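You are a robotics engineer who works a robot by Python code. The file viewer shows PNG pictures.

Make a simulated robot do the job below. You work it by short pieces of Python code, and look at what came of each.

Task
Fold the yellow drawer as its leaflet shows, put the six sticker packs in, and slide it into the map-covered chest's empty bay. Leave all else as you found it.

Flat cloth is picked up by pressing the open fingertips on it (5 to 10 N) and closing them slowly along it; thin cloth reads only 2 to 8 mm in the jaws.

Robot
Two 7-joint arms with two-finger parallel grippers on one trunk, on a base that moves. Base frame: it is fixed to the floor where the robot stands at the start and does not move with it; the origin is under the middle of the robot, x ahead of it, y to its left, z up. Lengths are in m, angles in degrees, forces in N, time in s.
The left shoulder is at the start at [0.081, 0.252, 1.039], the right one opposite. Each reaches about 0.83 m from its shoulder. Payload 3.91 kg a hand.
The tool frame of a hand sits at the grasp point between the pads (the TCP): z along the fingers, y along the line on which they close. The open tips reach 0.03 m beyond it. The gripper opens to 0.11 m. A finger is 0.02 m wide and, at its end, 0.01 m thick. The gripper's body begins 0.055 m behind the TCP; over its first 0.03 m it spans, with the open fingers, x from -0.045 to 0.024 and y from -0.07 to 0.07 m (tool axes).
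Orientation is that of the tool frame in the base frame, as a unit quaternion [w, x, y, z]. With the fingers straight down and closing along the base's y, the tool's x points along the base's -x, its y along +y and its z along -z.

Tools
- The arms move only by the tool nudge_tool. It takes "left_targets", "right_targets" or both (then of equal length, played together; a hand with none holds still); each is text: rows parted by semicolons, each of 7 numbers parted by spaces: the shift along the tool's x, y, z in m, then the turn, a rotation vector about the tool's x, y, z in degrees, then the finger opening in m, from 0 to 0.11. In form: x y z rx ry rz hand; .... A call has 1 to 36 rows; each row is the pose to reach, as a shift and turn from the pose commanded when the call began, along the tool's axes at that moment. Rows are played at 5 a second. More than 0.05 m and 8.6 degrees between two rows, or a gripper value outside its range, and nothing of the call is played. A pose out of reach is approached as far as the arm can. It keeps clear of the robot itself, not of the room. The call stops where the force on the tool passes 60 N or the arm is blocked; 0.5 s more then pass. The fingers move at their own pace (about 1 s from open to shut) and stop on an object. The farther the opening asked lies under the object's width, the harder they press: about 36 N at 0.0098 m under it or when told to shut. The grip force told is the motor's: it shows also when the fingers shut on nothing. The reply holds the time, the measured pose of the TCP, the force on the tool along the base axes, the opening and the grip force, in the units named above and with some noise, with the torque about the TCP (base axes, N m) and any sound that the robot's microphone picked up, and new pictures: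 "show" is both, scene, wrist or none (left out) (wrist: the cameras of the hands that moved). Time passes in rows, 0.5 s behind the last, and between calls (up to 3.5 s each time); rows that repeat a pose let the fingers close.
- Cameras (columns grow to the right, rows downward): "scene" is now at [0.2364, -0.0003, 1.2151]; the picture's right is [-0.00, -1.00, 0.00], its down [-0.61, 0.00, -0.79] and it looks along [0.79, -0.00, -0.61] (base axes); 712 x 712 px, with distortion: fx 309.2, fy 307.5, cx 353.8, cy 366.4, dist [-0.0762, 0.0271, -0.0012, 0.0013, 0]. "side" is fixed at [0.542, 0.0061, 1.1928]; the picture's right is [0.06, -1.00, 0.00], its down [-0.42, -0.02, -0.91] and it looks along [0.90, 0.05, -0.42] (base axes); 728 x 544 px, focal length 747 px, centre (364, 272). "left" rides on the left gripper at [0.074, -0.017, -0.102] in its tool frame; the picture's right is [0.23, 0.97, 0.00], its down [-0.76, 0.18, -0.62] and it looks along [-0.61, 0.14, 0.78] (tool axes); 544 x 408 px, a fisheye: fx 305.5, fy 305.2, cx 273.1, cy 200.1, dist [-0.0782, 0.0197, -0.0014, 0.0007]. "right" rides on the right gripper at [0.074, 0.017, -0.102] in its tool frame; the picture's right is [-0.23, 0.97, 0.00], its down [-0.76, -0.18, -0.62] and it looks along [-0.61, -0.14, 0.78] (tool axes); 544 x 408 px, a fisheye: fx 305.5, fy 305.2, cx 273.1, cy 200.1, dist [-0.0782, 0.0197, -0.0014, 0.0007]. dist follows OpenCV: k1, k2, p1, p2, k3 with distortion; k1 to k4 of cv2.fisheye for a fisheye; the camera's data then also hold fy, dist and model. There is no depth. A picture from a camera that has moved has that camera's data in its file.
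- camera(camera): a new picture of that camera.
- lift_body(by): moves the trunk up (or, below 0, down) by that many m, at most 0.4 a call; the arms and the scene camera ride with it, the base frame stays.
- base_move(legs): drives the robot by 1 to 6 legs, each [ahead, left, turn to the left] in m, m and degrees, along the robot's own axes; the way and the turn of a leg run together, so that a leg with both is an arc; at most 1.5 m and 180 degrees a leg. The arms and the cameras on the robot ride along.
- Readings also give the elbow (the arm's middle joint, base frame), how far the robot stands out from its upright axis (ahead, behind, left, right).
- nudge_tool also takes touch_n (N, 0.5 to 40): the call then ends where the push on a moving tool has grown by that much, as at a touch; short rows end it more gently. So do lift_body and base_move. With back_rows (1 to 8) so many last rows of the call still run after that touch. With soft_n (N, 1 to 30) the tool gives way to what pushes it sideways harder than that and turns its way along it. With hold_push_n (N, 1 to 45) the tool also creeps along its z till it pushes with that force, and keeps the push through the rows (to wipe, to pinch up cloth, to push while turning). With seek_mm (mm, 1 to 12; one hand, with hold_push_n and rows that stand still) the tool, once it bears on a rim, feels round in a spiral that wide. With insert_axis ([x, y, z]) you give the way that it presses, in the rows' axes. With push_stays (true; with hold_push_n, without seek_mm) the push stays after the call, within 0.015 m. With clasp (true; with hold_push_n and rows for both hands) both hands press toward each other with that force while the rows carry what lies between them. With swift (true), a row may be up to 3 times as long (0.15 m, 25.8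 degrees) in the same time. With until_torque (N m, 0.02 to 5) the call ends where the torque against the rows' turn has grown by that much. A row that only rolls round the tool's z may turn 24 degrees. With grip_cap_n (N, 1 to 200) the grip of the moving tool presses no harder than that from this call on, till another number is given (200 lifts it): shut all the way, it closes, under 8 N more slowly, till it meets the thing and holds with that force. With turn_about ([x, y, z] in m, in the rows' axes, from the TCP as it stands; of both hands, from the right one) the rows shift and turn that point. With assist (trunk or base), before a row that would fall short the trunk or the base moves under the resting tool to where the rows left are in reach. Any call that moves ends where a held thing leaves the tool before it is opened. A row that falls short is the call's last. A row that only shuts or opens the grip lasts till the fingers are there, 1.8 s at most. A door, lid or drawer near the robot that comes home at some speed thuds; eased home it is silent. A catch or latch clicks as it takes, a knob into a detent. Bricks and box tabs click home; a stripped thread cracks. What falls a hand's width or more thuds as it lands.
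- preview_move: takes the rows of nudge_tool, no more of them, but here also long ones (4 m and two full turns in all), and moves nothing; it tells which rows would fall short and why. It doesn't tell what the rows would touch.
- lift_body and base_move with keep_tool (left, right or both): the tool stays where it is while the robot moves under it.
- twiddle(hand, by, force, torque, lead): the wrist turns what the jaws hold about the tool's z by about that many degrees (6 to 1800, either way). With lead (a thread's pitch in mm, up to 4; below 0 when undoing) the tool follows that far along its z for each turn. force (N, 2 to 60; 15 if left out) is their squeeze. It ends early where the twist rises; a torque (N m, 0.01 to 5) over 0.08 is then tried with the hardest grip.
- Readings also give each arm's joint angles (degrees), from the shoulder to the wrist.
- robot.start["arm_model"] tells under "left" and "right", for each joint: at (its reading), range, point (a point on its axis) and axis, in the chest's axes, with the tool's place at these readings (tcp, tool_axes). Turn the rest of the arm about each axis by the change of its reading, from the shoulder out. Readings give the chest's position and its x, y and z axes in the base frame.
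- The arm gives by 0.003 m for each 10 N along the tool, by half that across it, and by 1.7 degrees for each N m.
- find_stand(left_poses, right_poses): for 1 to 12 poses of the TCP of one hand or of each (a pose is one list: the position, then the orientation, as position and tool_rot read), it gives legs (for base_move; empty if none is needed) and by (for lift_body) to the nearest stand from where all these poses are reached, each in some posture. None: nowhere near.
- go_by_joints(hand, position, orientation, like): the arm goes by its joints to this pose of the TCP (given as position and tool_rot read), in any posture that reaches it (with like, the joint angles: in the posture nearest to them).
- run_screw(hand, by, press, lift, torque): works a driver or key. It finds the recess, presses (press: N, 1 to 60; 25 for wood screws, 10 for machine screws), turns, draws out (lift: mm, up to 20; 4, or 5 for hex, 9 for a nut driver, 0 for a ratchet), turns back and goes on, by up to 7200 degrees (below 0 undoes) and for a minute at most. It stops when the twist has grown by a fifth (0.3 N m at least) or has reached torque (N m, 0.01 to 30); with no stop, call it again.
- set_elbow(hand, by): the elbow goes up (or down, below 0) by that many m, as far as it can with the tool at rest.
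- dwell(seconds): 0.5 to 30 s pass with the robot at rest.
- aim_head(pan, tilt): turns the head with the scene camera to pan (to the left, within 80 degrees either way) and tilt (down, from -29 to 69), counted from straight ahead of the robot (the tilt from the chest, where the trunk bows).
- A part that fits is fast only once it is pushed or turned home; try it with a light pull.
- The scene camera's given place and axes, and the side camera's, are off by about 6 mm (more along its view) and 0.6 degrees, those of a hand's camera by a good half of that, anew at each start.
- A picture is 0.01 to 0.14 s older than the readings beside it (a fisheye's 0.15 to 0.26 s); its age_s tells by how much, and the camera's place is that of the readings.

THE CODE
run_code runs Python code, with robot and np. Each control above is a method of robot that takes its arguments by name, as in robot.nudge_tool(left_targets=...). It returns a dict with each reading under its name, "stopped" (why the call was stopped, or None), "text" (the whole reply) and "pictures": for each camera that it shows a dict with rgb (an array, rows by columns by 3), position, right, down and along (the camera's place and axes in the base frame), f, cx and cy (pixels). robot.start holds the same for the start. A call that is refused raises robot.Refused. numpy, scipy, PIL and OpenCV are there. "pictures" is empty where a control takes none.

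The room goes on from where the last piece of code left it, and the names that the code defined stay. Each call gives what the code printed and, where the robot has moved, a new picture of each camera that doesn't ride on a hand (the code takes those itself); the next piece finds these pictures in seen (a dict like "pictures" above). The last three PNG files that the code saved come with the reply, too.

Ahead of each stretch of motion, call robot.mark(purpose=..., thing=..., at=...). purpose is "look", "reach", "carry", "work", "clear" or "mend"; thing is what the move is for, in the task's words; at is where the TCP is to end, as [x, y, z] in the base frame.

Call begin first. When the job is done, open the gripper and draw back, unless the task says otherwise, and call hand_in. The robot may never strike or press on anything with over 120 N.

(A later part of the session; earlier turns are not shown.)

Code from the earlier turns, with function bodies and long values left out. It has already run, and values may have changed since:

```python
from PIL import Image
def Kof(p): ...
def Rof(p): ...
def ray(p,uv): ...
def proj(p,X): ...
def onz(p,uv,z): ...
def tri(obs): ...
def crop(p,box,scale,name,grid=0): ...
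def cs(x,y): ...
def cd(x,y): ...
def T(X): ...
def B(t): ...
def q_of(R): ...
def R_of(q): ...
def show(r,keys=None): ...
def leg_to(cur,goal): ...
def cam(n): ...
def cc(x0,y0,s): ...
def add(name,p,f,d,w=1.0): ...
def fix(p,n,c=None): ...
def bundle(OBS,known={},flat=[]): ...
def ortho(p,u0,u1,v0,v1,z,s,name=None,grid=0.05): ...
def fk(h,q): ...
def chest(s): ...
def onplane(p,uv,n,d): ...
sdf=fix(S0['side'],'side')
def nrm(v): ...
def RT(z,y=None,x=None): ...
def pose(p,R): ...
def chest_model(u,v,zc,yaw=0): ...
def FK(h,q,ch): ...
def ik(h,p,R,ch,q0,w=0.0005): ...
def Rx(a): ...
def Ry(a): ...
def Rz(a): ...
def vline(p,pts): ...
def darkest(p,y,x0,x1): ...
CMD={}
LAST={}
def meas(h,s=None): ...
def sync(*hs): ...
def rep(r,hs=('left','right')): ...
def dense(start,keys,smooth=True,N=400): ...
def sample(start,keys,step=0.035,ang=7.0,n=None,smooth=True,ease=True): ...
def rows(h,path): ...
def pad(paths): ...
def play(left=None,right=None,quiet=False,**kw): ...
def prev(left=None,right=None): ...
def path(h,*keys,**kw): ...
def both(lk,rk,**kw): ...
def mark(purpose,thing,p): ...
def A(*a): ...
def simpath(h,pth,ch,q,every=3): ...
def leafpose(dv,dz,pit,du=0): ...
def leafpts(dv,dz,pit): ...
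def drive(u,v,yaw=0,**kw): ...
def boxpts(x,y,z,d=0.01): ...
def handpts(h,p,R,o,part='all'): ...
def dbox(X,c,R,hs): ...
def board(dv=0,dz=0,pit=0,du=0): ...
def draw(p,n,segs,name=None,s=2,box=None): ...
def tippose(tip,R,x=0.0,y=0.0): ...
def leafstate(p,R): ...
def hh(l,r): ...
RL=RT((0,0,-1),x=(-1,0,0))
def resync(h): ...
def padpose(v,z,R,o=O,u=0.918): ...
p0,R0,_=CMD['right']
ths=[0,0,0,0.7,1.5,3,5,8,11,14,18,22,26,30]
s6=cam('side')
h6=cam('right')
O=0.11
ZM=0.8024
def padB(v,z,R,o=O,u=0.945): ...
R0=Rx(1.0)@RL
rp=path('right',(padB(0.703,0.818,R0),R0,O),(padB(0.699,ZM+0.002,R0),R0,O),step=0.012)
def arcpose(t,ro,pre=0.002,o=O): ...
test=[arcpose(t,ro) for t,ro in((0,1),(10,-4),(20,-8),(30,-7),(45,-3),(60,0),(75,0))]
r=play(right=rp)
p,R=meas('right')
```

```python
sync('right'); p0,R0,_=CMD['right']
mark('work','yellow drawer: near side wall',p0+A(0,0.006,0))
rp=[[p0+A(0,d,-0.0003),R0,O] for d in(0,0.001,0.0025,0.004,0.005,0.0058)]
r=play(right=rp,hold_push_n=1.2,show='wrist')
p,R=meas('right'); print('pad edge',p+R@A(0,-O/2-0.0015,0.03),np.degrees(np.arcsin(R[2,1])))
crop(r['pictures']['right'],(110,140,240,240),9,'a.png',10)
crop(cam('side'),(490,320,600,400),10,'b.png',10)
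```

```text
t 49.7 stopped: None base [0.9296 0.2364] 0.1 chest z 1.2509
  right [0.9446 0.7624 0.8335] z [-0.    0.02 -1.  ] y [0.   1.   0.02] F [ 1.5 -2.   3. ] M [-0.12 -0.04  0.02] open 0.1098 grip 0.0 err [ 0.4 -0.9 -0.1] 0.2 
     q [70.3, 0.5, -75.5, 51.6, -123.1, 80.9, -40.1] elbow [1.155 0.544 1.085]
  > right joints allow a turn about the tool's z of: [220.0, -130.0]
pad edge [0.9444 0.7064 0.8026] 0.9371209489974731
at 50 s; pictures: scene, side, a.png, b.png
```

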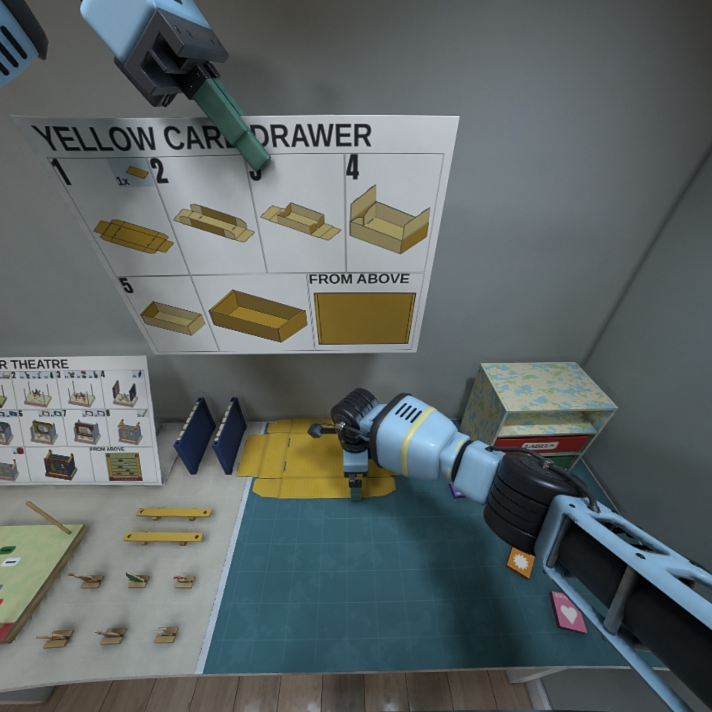

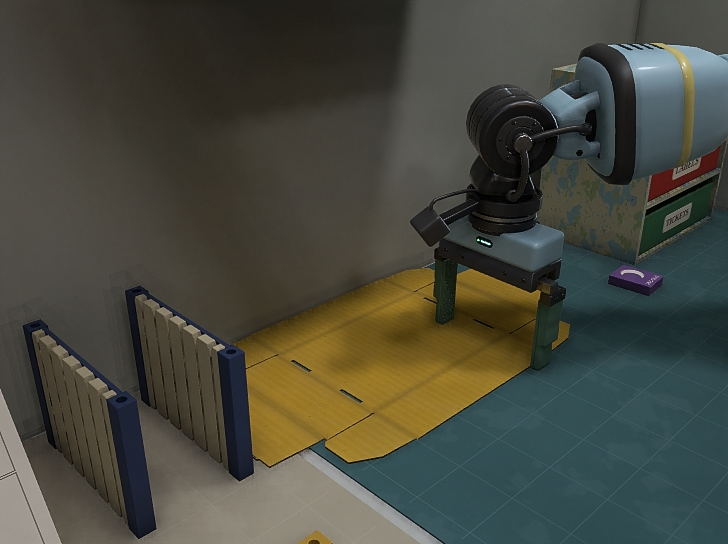

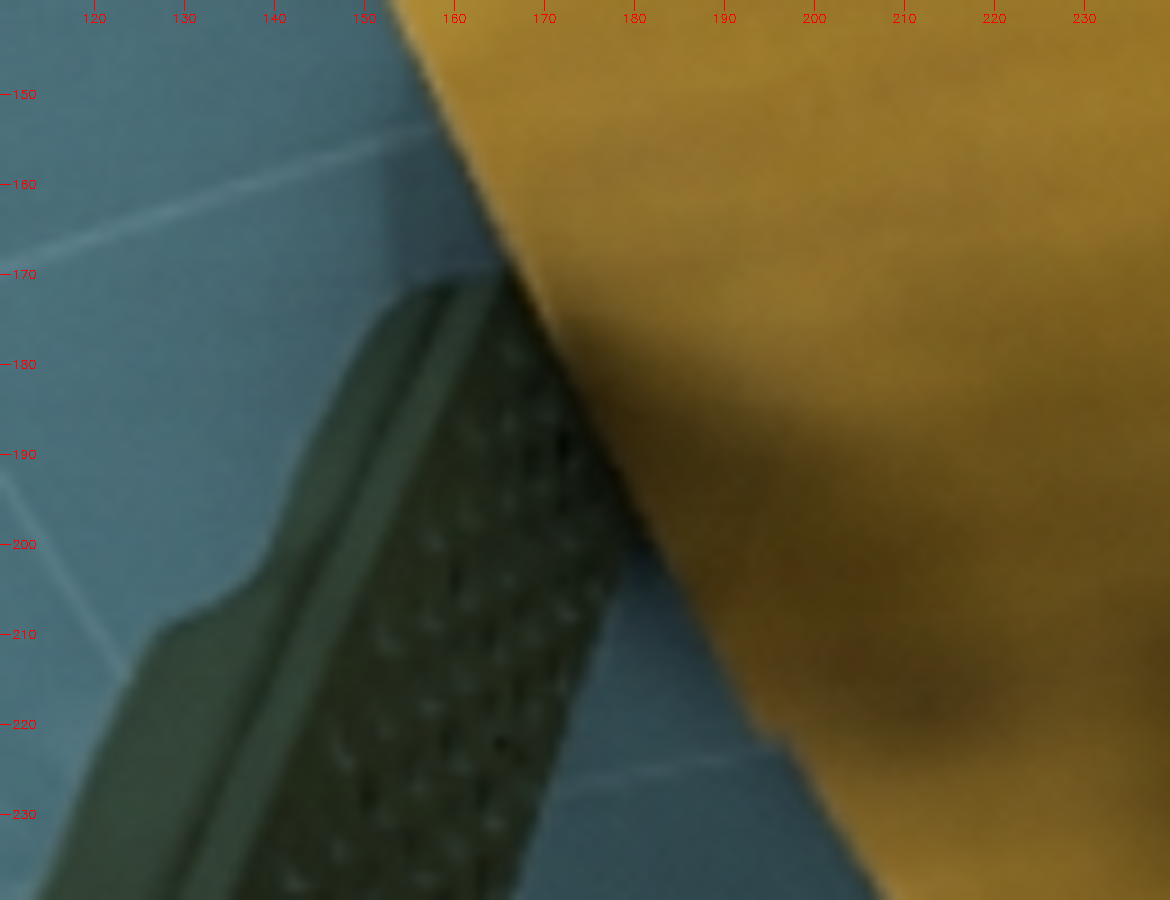

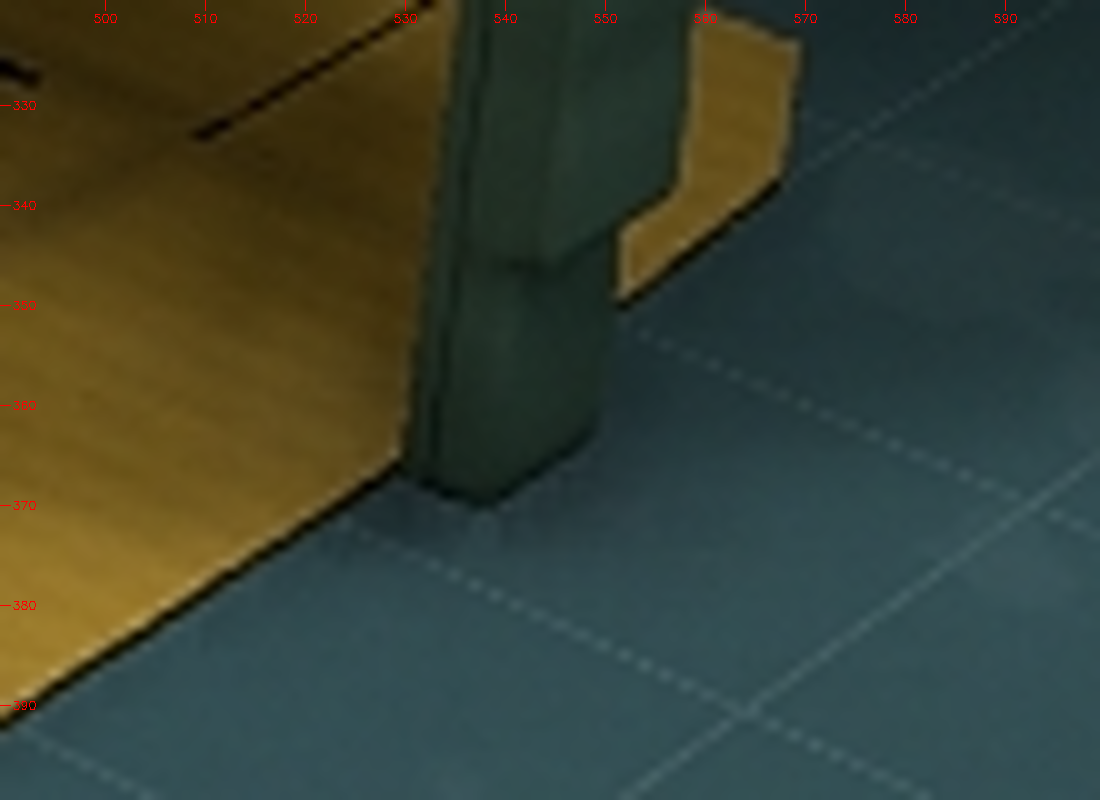

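```python
resync('right'); p0,R0,_=CMD['right']
rp=[[p0+A(0,d,0.0002),R0,O] for d in(0.001,0.002,0.002,0.002)]
r=play(right=rp,show='wrist')
p,R=meas('right'); print('pad edge',p+R@A(0,-O/2-0.0015,0.03),np.degrees(np.arcsin(R[2,1])))
crop(r['pictures']['right'],(110,140,240,240),9,'a.png',10)
crop(cam('side'),(490,320,600,400),10,'b.png',10)
```

```text
t 50.6 stopped: None base [0.9296 0.2364] 0.1 chest z 1.2507
  right [0.9447 0.7629 0.8336] z [ 0.    0.01 -1.  ] y [0.   1.   0.01] F [-0.2 -8.3  2. ] M [-0.12 -0.07 -0.02] open 0.1098 grip 0.3 err [ 0.3 -1.8  0.8] 0.5 
     q [70.5, 0.2, -75.5, 50.9, -122.9, 80.9, -40.5] elbow [1.154 0.544 1.086]
  > right joints allow a turn about the tool's z of: [230.0, -130.0]
  > left_mean force [-0.33, -0.2, -2.57]
  > right_mean force [-4.63, -6.21, 1.81]
pad edge [0.9446 0.7068 0.8028] 0.7655852548107955
at 51 s; pictures: scene, side, a.png, b.png
```

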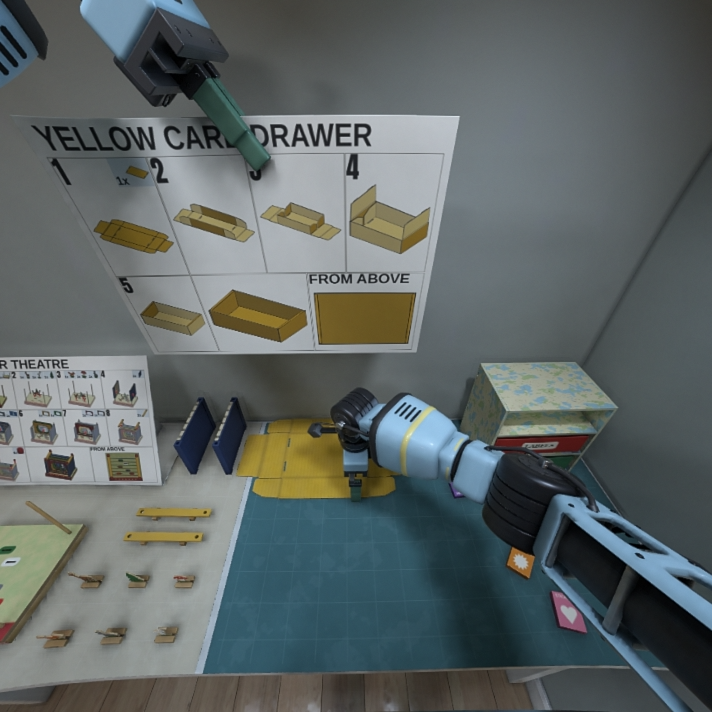

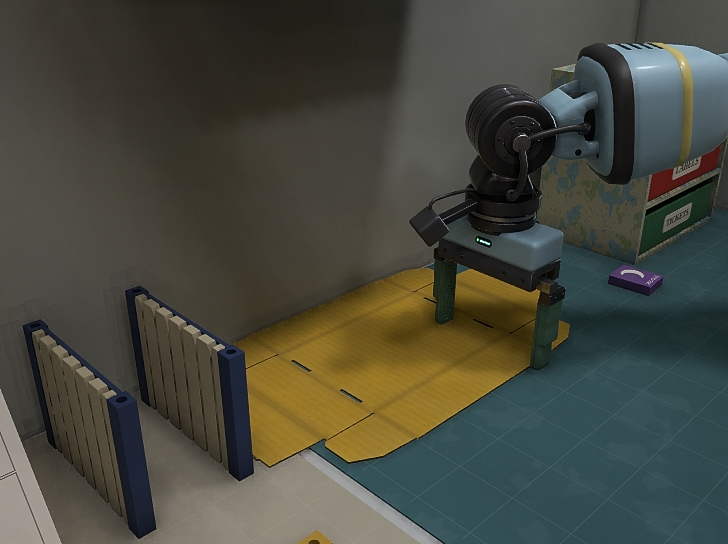

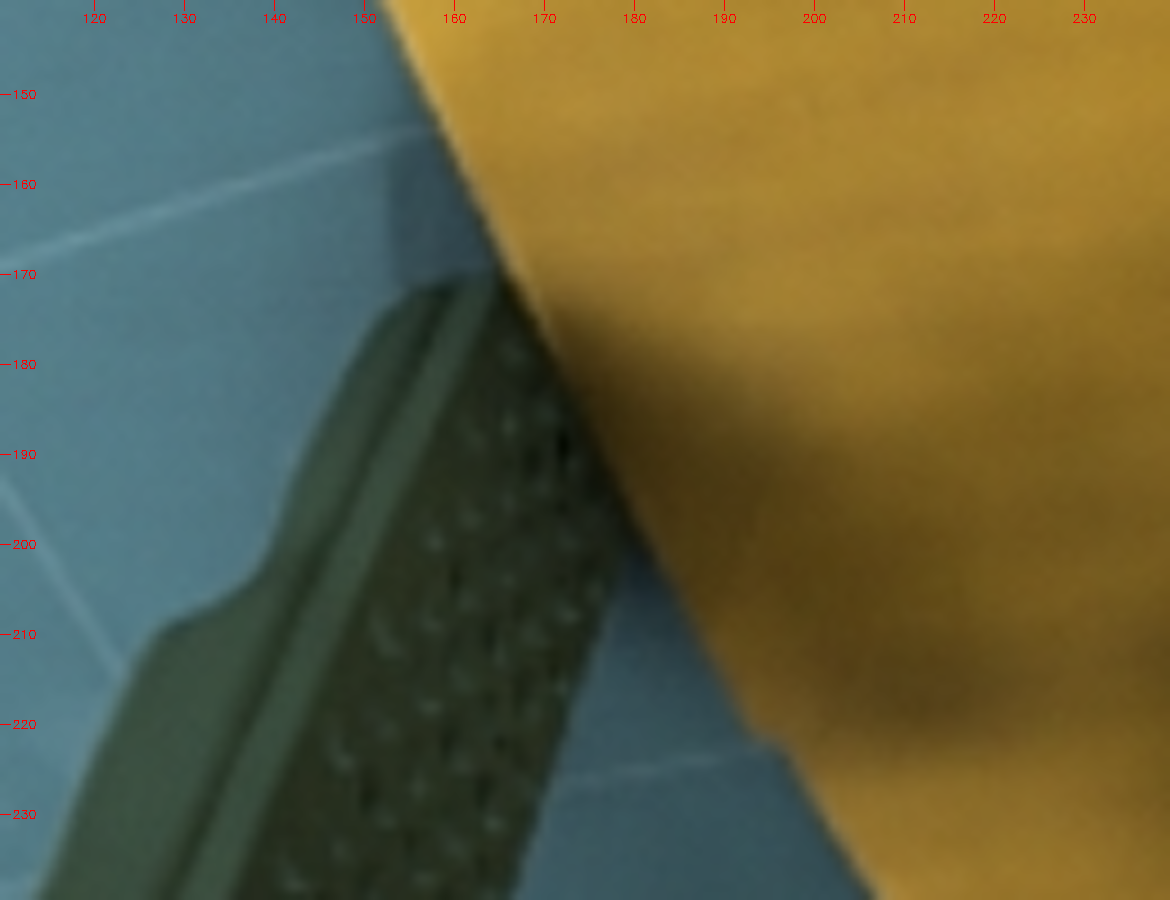

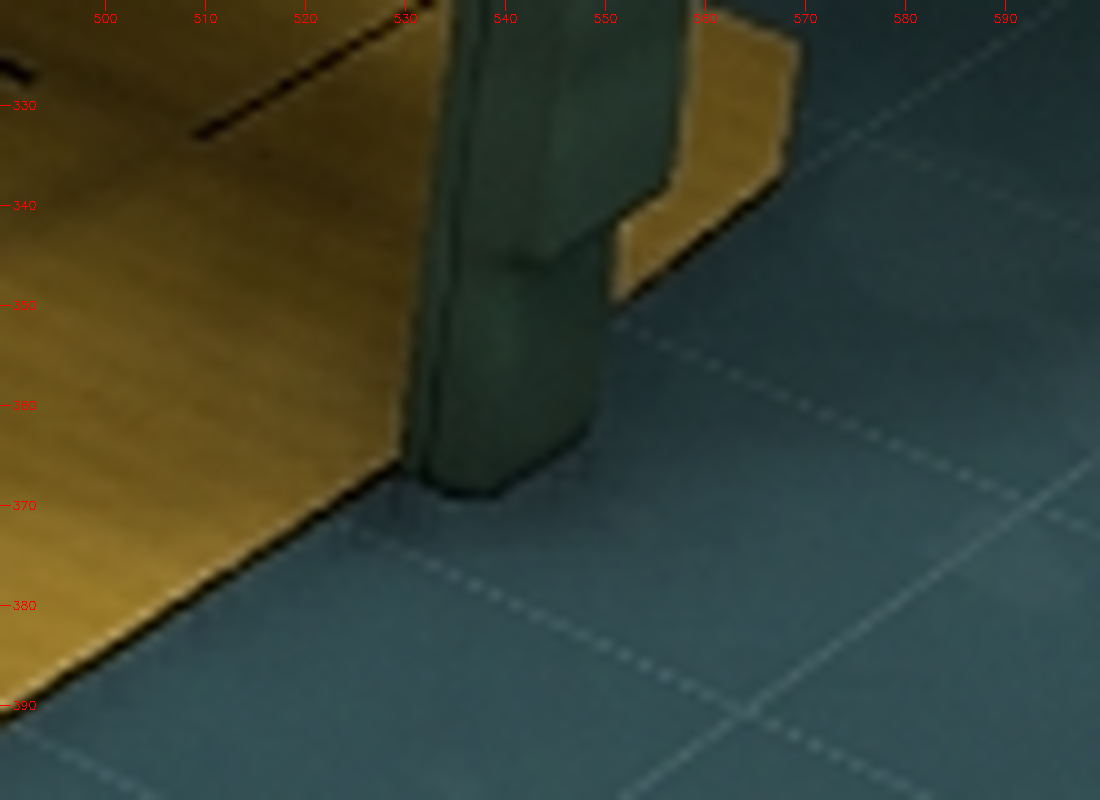

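```python
pB0,RB0,_=CMD['right']; eB=A(0,-O/2-0.0015,0.03); b0=pB0+RB0@eB
def liftpose(t,ro=None,r_=0.051,extra=0.0,o=O):
    t=np.radians(t); h=r_*np.sin(t)
    if ro is None: ro=-np.degrees(np.arcsin(h/0.118))
    R=Rx(ro)@RB0; return [b0+A(0,r_*(1-np.cos(t))+extra,h)-R@A(0,-o/2-0.0015,0.03),R,o]
rp=[liftpose(t) for t in(1.5,4,7,10.5,14,17)]
mark('work','yellow drawer: near side wall',rp[-1][0])
r=play(right=rp,show='wrist')
p,R=meas('right'); print('pad edge',p+R@eB,np.degrees(np.arcsin(R[2,1])))
crop(r['pictures']['right'],(60,0,544,300),3,'a.png',20)
crop(cam('side'),(230,220,620,490),3.5,'b.png',20)
```

```text
t 52.2 stopped: None base [0.9296 0.2364] 0.1 chest z 1.2507
  right [0.945  0.7698 0.8406] z [ 0.   -0.11 -0.99] y [ 0.01  0.99 -0.11] F [ 1.2 -2.   3.3] M [ 0.1  -0.05 -0.07] open 0.1096 grip 0.0 err [ 0.6 -0.6  0.2] 0.4 
     q [73.3, -5.7, -73.2, 36.6, -117.7, 83.7, -49.1] elbow [1.119 0.55  1.1  ]
  > right joints allow a turn about the tool's z of: [230.0, -120.0]
pad edge [0.9447 0.7105 0.8168] -6.090257334990757
at 52 s; pictures: scene, side, a.png, b.png
```

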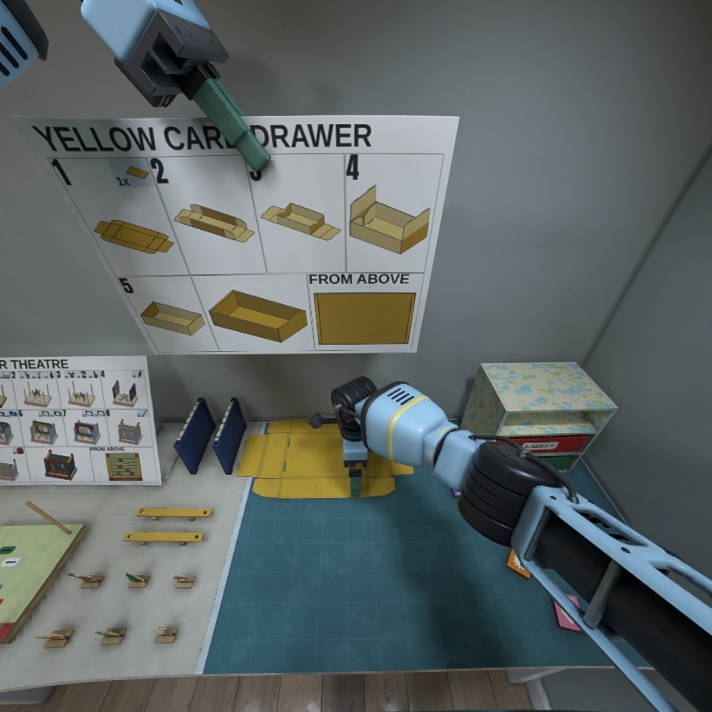

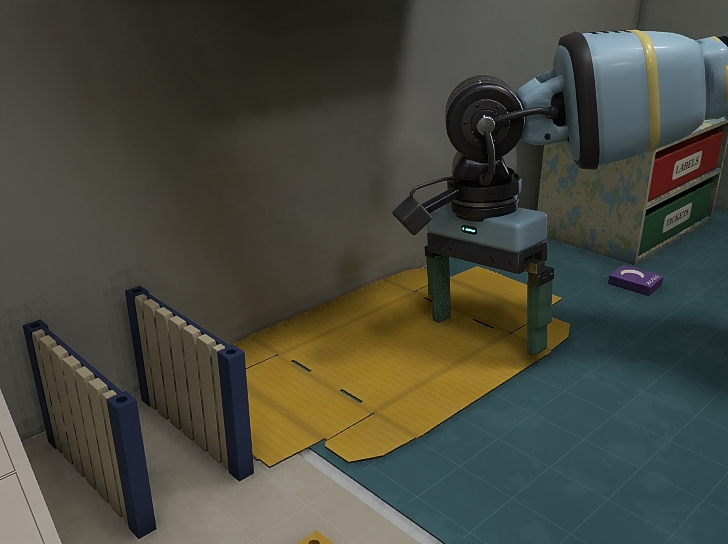

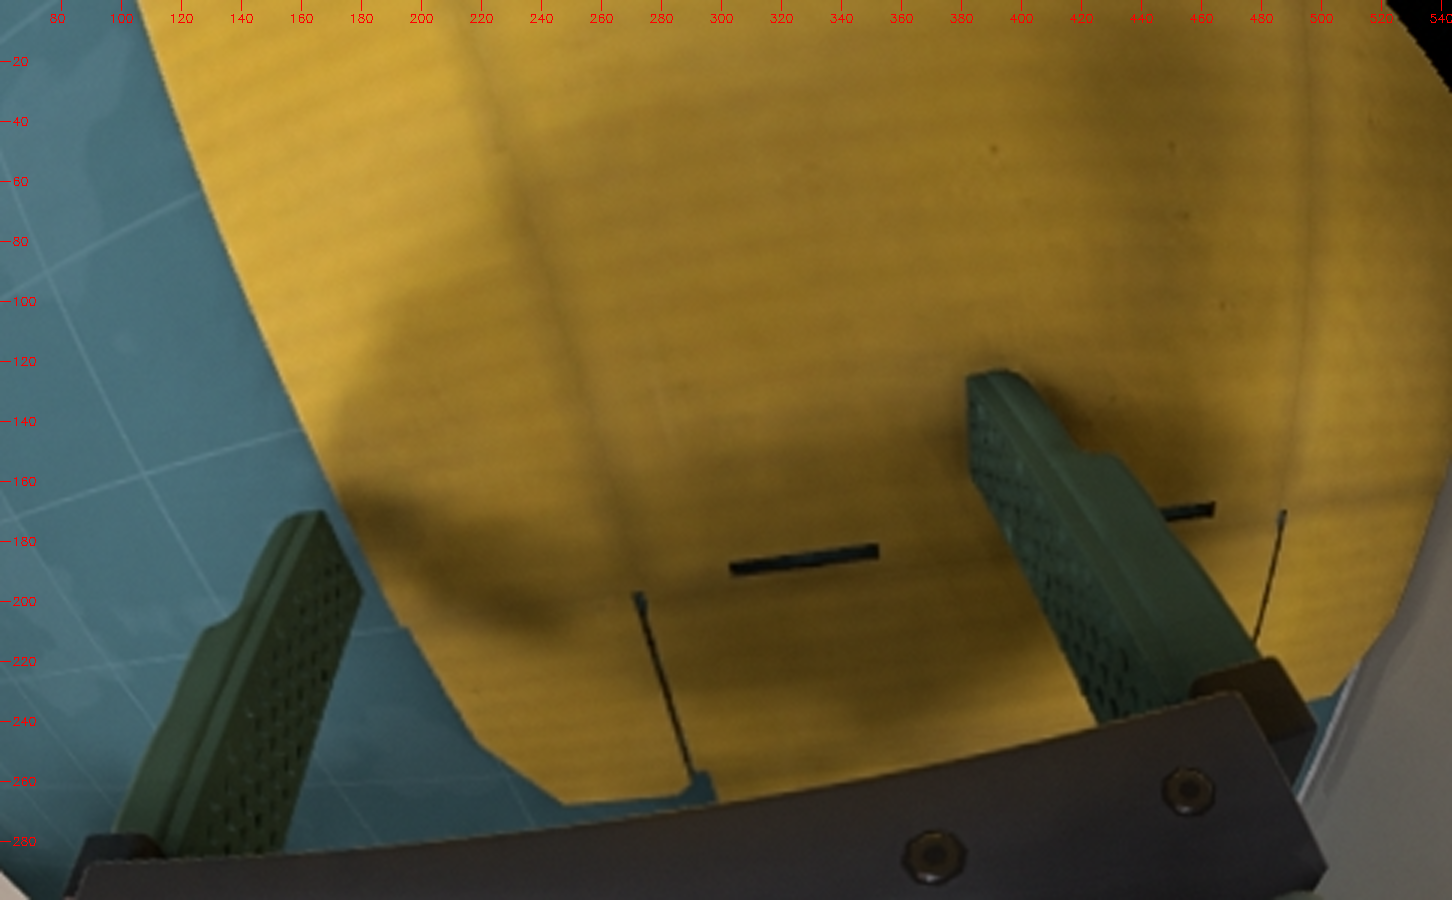

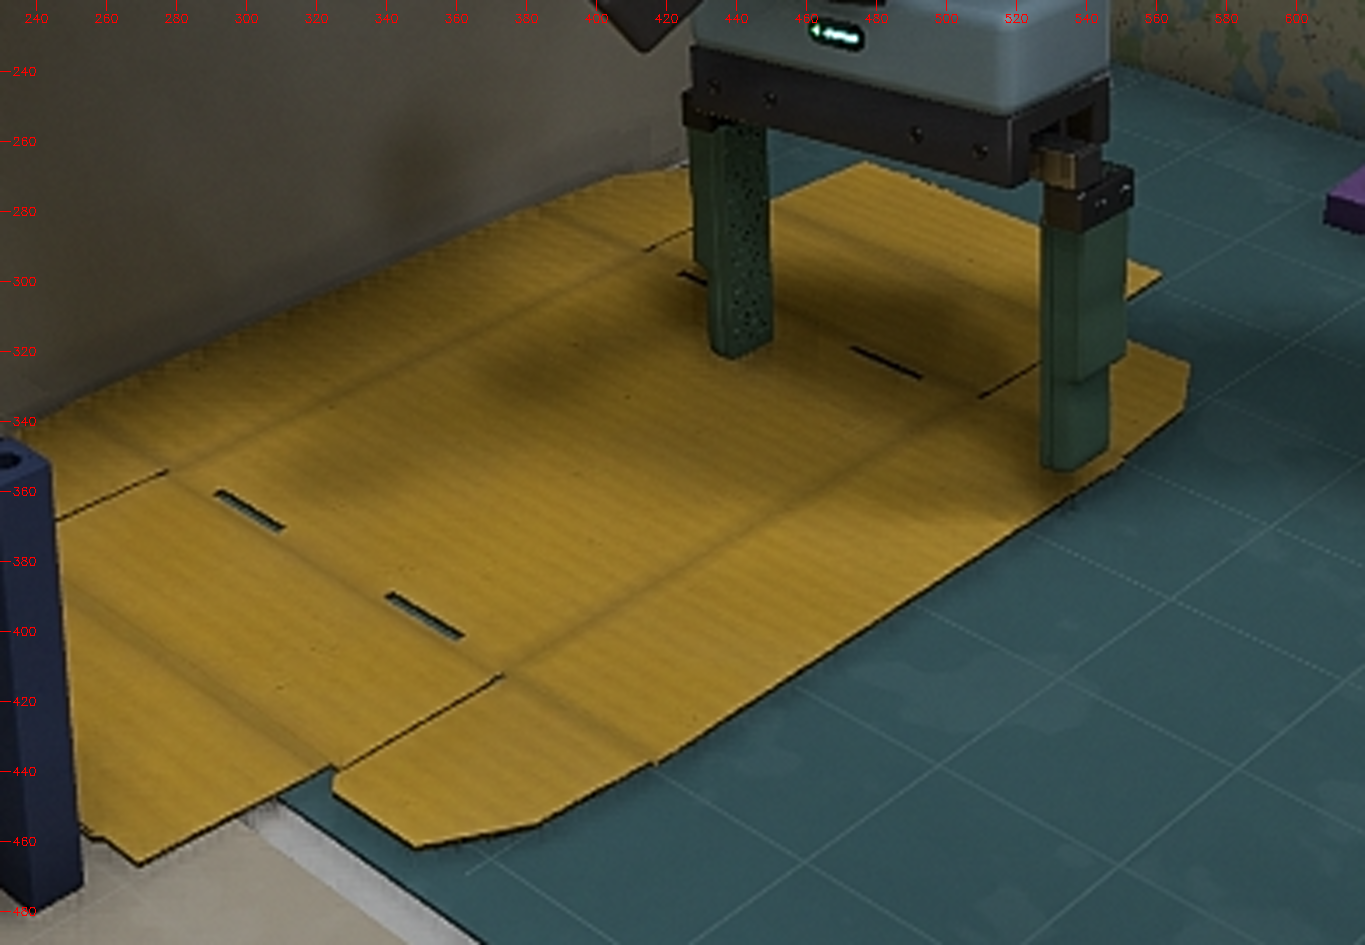

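```python
s7=cam('side')
def yel(rgb): f=rgb.astype(float); return f[...,0]-f[...,2]
def edgey(p,x,y0,y1):
    g=yel(p['rgb'])[y0:y1,x-1:x+2].mean(1); hi=g[:3].mean(); lo=g[-3:].mean(); return y0+np.clip((g-lo)/(hi-lo),0,1).sum()
for x,y in((360,460),(400,448),(440,426),(470,407),(500,389),(290,455)):
    print(x,round(edgey(s6,x,y-8,y+8)-edgey(s7,x,y-8,y+8),2))
print(proj(sdf,B([0.83,0.705,0.8037]))-proj(sdf,B([0.83,0.705,0.8047])))
Image.fromarray(np.vstack([crop(s6,(310,380,520,475),6,'t.jpg'),crop(s7,(310,380,520,475),6,'t.jpg')])).save('a.png')
```

```text
360 0.61
400 0.74
440 0.9
470 0.8
500 0.55
290 0.04
[-0.0636  0.9474]
at 52 s; pictures: a.png
```

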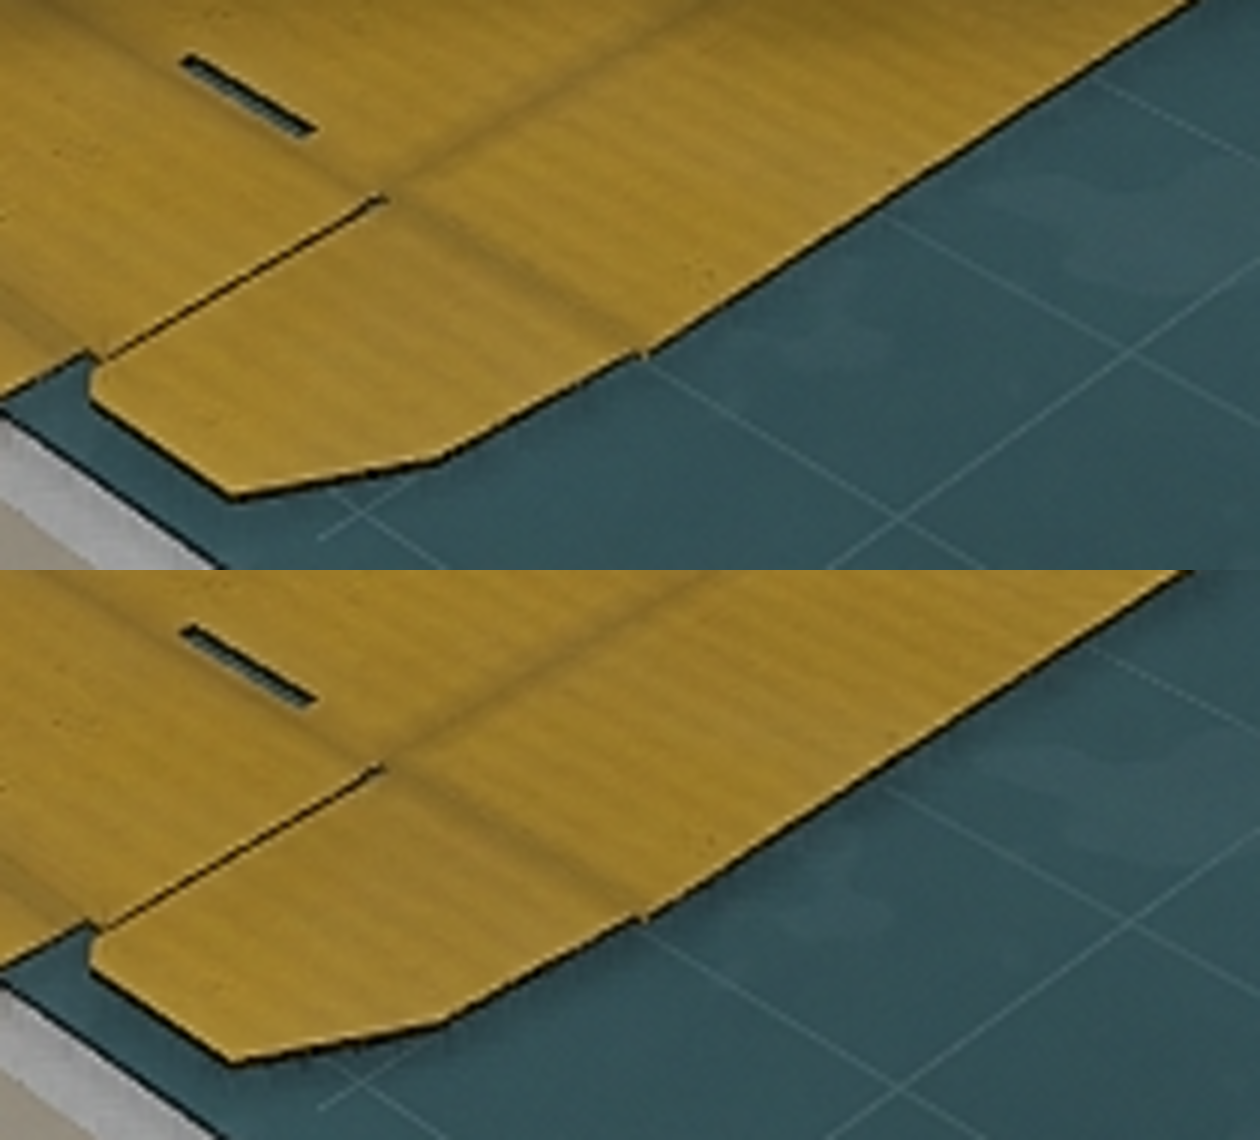

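```python
resync('right'); O=0.06; eB=A(0,-O/2-0.0015,0.03)
def pe(h='right'): p,R=meas(h); return p+R@eB,round(float(np.degrees(np.arcsin(R[2,1]))),1)
R0=Rx(2.0)@RL
rp=path('right',(padB(0.698,0.818,Rx(-2)@RL,0.085,0.93),Rx(-2)@RL,0.085),(padB(0.697,ZM+0.003,R0,O,0.925),R0,O),step=0.012)
mark('mend','yellow drawer: near side wall',rp[-1][0])
r=play(right=rp+[rp[-1]]); print(pe()); sync('right')
R0=Rx(2.0)@RL; v0=pe()[0][1]
rp=[[padB(v,z,R0,O,0.925),R0,O] for v,z in((v0,ZM+0.001),(v0+0.001,ZM+0.0004),((v0+0.7065)/2,ZM+0.0002),(0.7045,ZM+0.0002),(0.7058,ZM+0.0002),(0.7068,ZM+0.0002))]
r=play(right=rp,hold_push_n=1.0); print(pe())
```

```text
t 53.8 stopped: None base [0.9295 0.2364] 0.1 chest z 1.25
  right [0.9232 0.7278 0.837 ] z [ 0.    0.04 -1.  ] y [0.   1.   0.04] F [-0.3  0.2  0.5] M [-0.   -0.04 -0.02] open 0.0605 grip 0.2 err [-1.8  0.4  0.5] 0.1 
     q [68.7, 2.5, -77.5, 62.5, -125.2, 83.0, -31.5] elbow [1.169 0.541 1.074]
  > right joints allow a turn about the tool's z of: [220.0, -140.0]
(array([0.9232, 0.6974, 0.8059]), 2.1)
t 55.3 stopped: None base [0.9296 0.2364] 0.1 chest z 1.25
  right [0.9255 0.7371 0.834 ] z [ 0.    0.03 -1.  ] y [-0.    1.    0.03] F [ 0.4 -2.4  1.1] M [-0.11 -0.02  0.  ] open 0.0606 grip 1.2 err [ 0.5 -0.1  0.3] 0.4 
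     q [69.1, 1.4, -77.3, 58.7, -124.4, 82.1, -34.0] elbow [1.161 0.54  1.077]
  > right joints allow a turn about the tool's z of: [220.0, -140.0]
(array([0.9255, 0.7065, 0.8031]), 1.6)
at 55 s; pictures: scene, side
```

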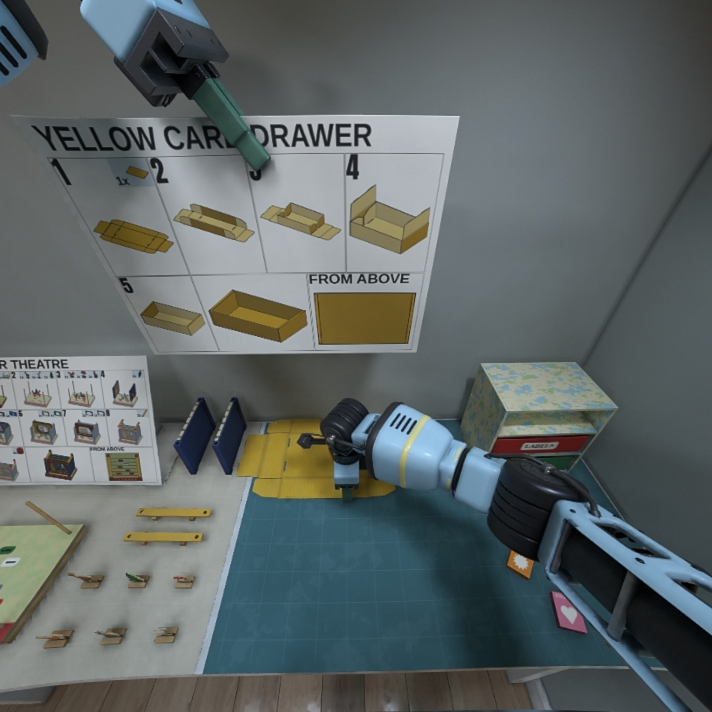

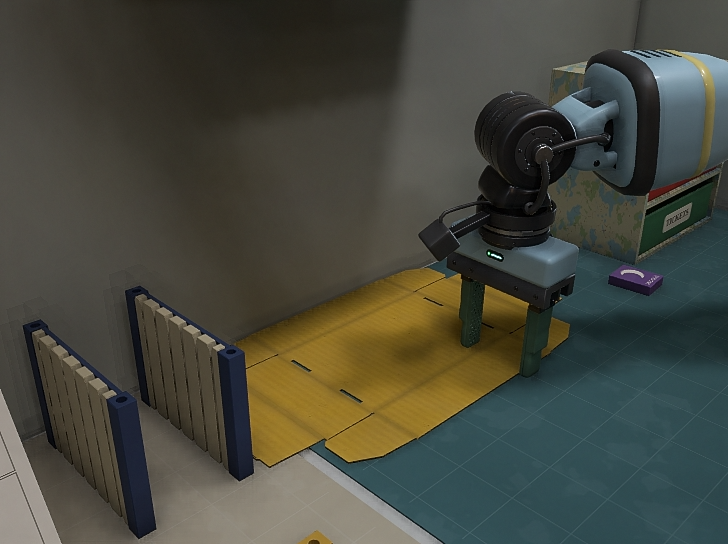

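```python
resync('right'); pB0,RB0,_=CMD['right']; b0=pB0+RB0@eB; print(b0)
def bp(dv,dz,ro,o=None):
    o=O if o is None else o; R=Rx(ro)@RB0; return [b0+A(0,dv,dz)-R@A(0,-o/2-0.0015,0.03),R,o]
rp=[bp(0.001,-0.0002,0),bp(0.0022,-0.0002,0),bp(0.0024,0,0),bp(0.0026,0.003,1.5),bp(0.003,0.008,4),bp(0.0037,0.014,7)]
mark('work','yellow drawer: near side wall',rp[-1][0])
r=play(right=rp,show='wrist'); print(pe())
crop(r['pictures']['right'],(60,0,544,300),3,'a.png',20)
crop(cam('side'),(230,220,620,490),3.5,'b.png',20)
```

```text
[0.9254 0.707  0.8027]
t 57.1 stopped: None base [0.9296 0.2364] 0.1 chest z 1.2494
  right [0.925  0.7335 0.8501] z [ 0.01  0.14 -0.99] y [-0.    0.99  0.14] F [ 1.2 -7.8  0.2] M [-0.29 -0.01  0.03] open 0.061 grip 4.0 err [-0.4 -3.7 -1.1] 0.7 
     q [69.4, 4.8, -79.1, 68.4, -129.3, 81.9, -27.5] elbow [1.182 0.541 1.079]
  > right joints allow a turn about the tool's z of: [220.0, -150.0]
(array([0.9253, 0.7065, 0.8159]), 8.2)
at 57 s; pictures: scene, side, a.png, b.png
```

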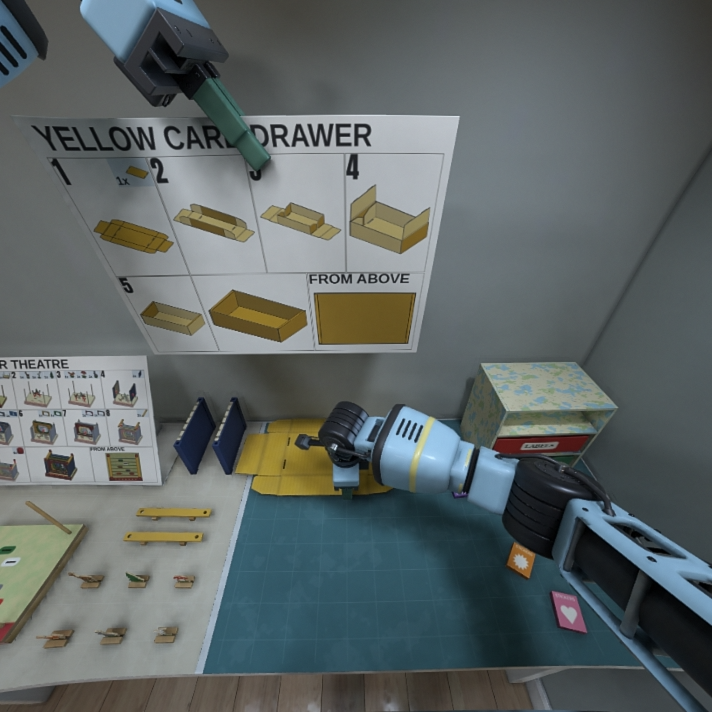

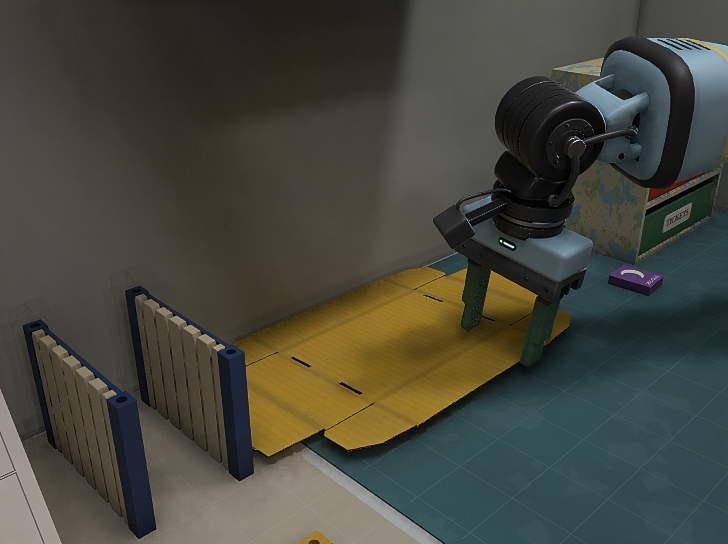

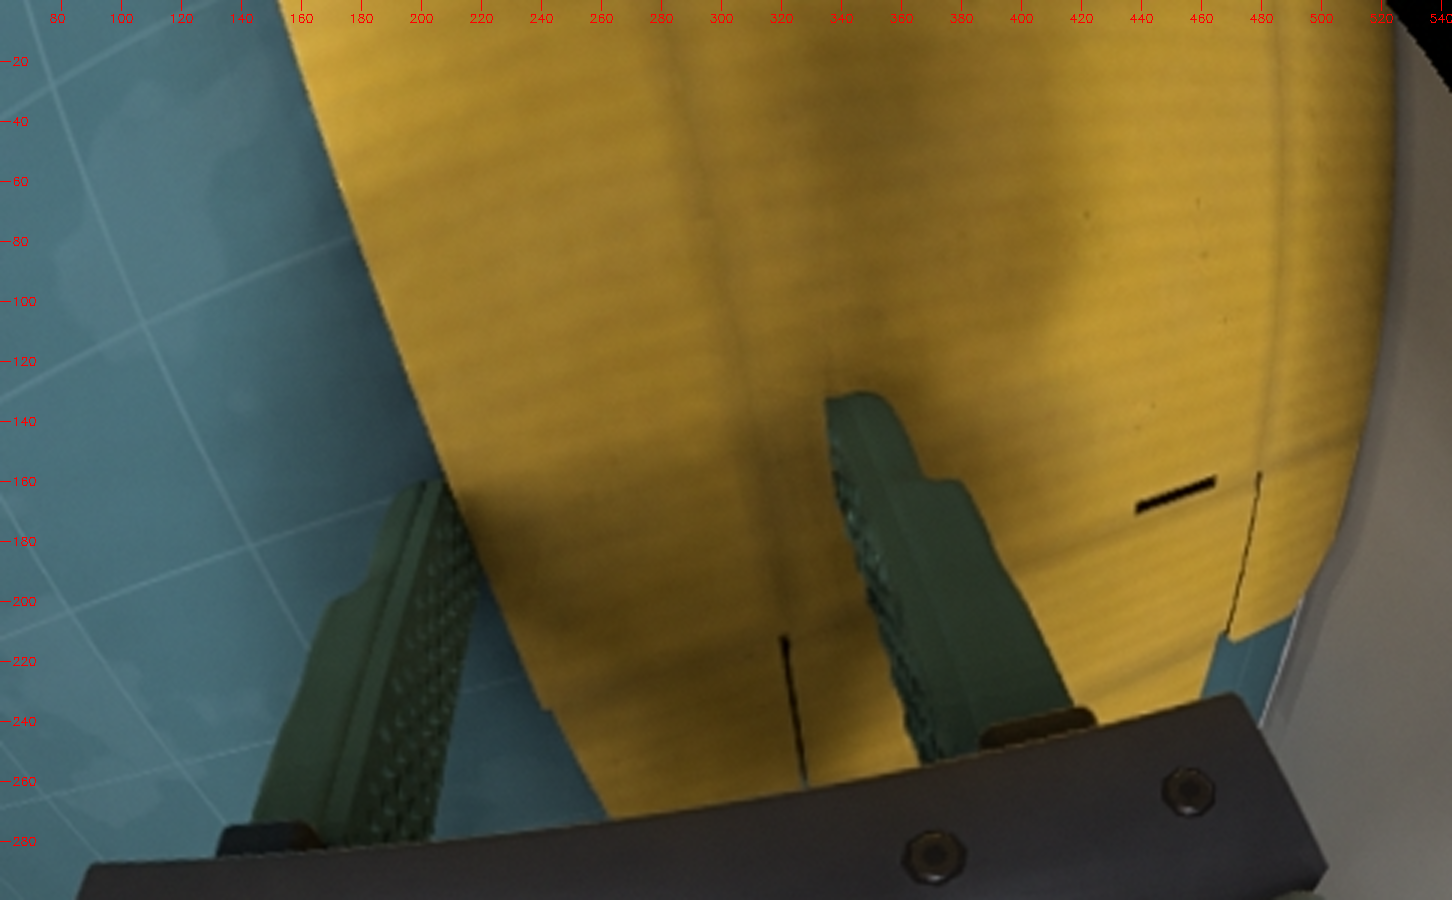

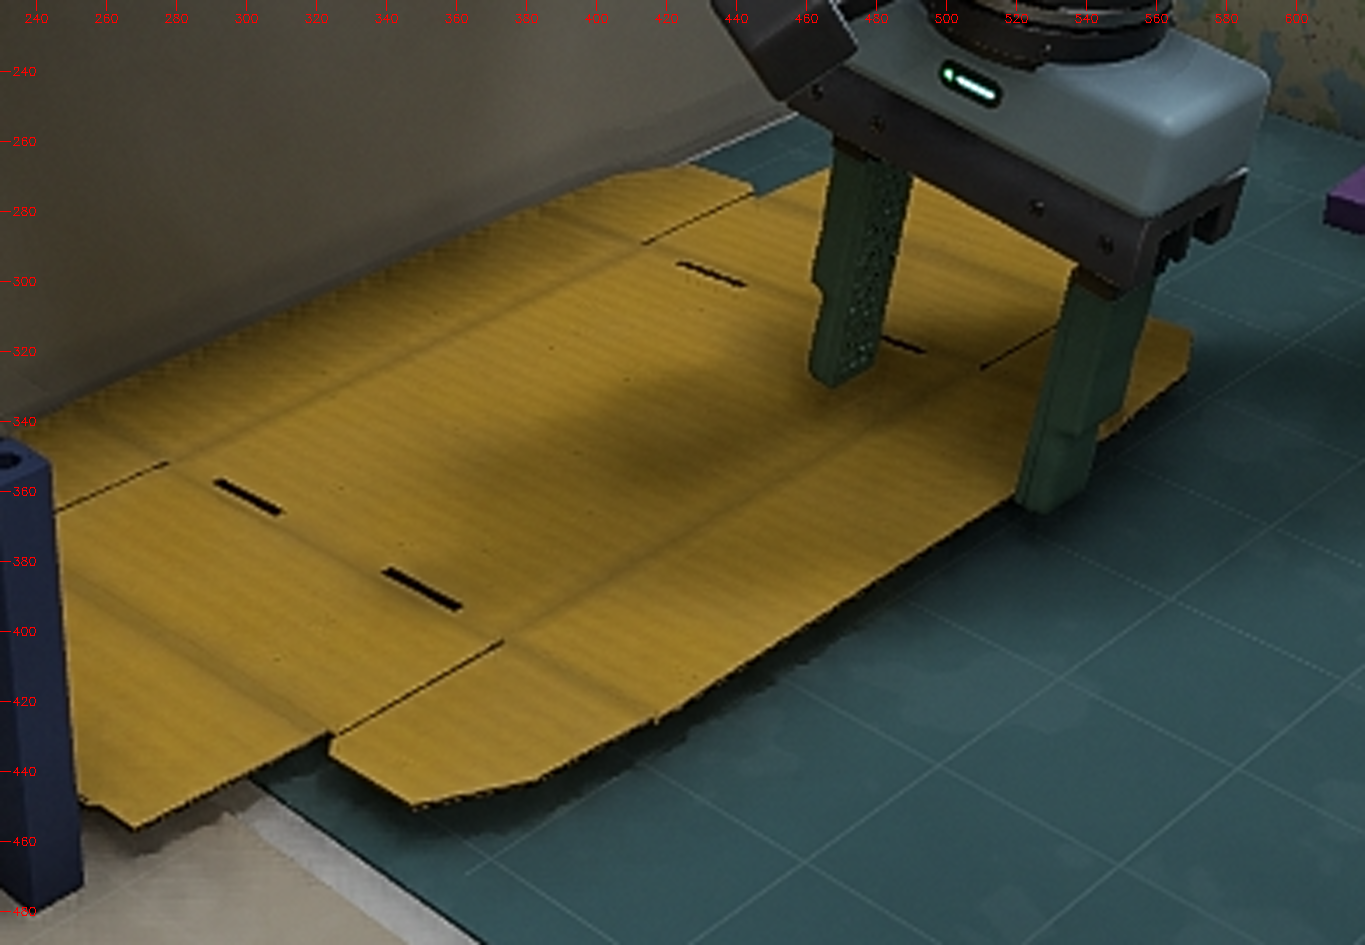

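```python
rp=[bp(0.0037+0.0003*i,0.014+0.0002*i,7+4*i) for i in range(1,11)]
pr=prev(right=rp+[bp(0.02,0.012,47),bp(0.035,0.005,47)])
q=simpath('right',rp,chest(LAST['r']),LAST['r']['right_joint angles'],3)
if 'every row' in pr['text']:
    mark('work','yellow drawer: near side wall',rp[-1][0])
    r=play(right=rp,hold_push_n=7,insert_axis=[float(x) for x in CMD['right'][1].T@A(0,1,0)],show='wrist'); print(pe())
    crop(r['pictures']['right'],(60,0,544,300),3,'a.png',20)
    crop(cam('side'),(280,200,728,490),3,'b.png',20)
```

```text
preview 12 rows: every row is in reach
0 [0.925 0.735 0.853] [  69.    6.  -80.   73. -133.   81.  -24.] el [1.19 0.54 1.07] wr [0.93 0.69 1.04] 0 0
3 [0.925 0.728 0.858] [  68.   10.  -84.   83. -146.   79.  -14.] el [1.21 0.53 1.07] wr [0.93 0.65 1.03] 0 0
6 [0.925 0.72  0.861] [  66.   11.  -88.   90. -161.   80.   -5.] el [1.22 0.53 1.06] wr [0.93 0.61 1.01] 0 0
9 [0.925 0.712 0.862] [  81.    8. -114.   93. -163.   78.   21.] el [1.2  0.56 1.12] wr [0.93 0.57 0.99] 0 0
t 59.6 stopped: None base [0.9295 0.2364] 0.1 chest z 1.2501
  right [0.9265 0.7235 0.8677] z [-0.    0.75 -0.66] y [0.   0.66 0.75] F [-0.7 -0.8  0. ] M [-0.04  0.01 -0.01] open 0.0603 grip 0.3 err [ 1.1 11.7  5.6] 0.4 
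     q [78.6, 9.5, -109.6, 92.2, -165.2, 77.0, 16.7] elbow [1.211 0.557 1.115]
  > right joints allow a turn about the tool's z of: [150.0, -220.0]
(array([0.9263, 0.7255, 0.8242]), 49.0)
at 60 s; pictures: scene, side, a.png, b.png
```

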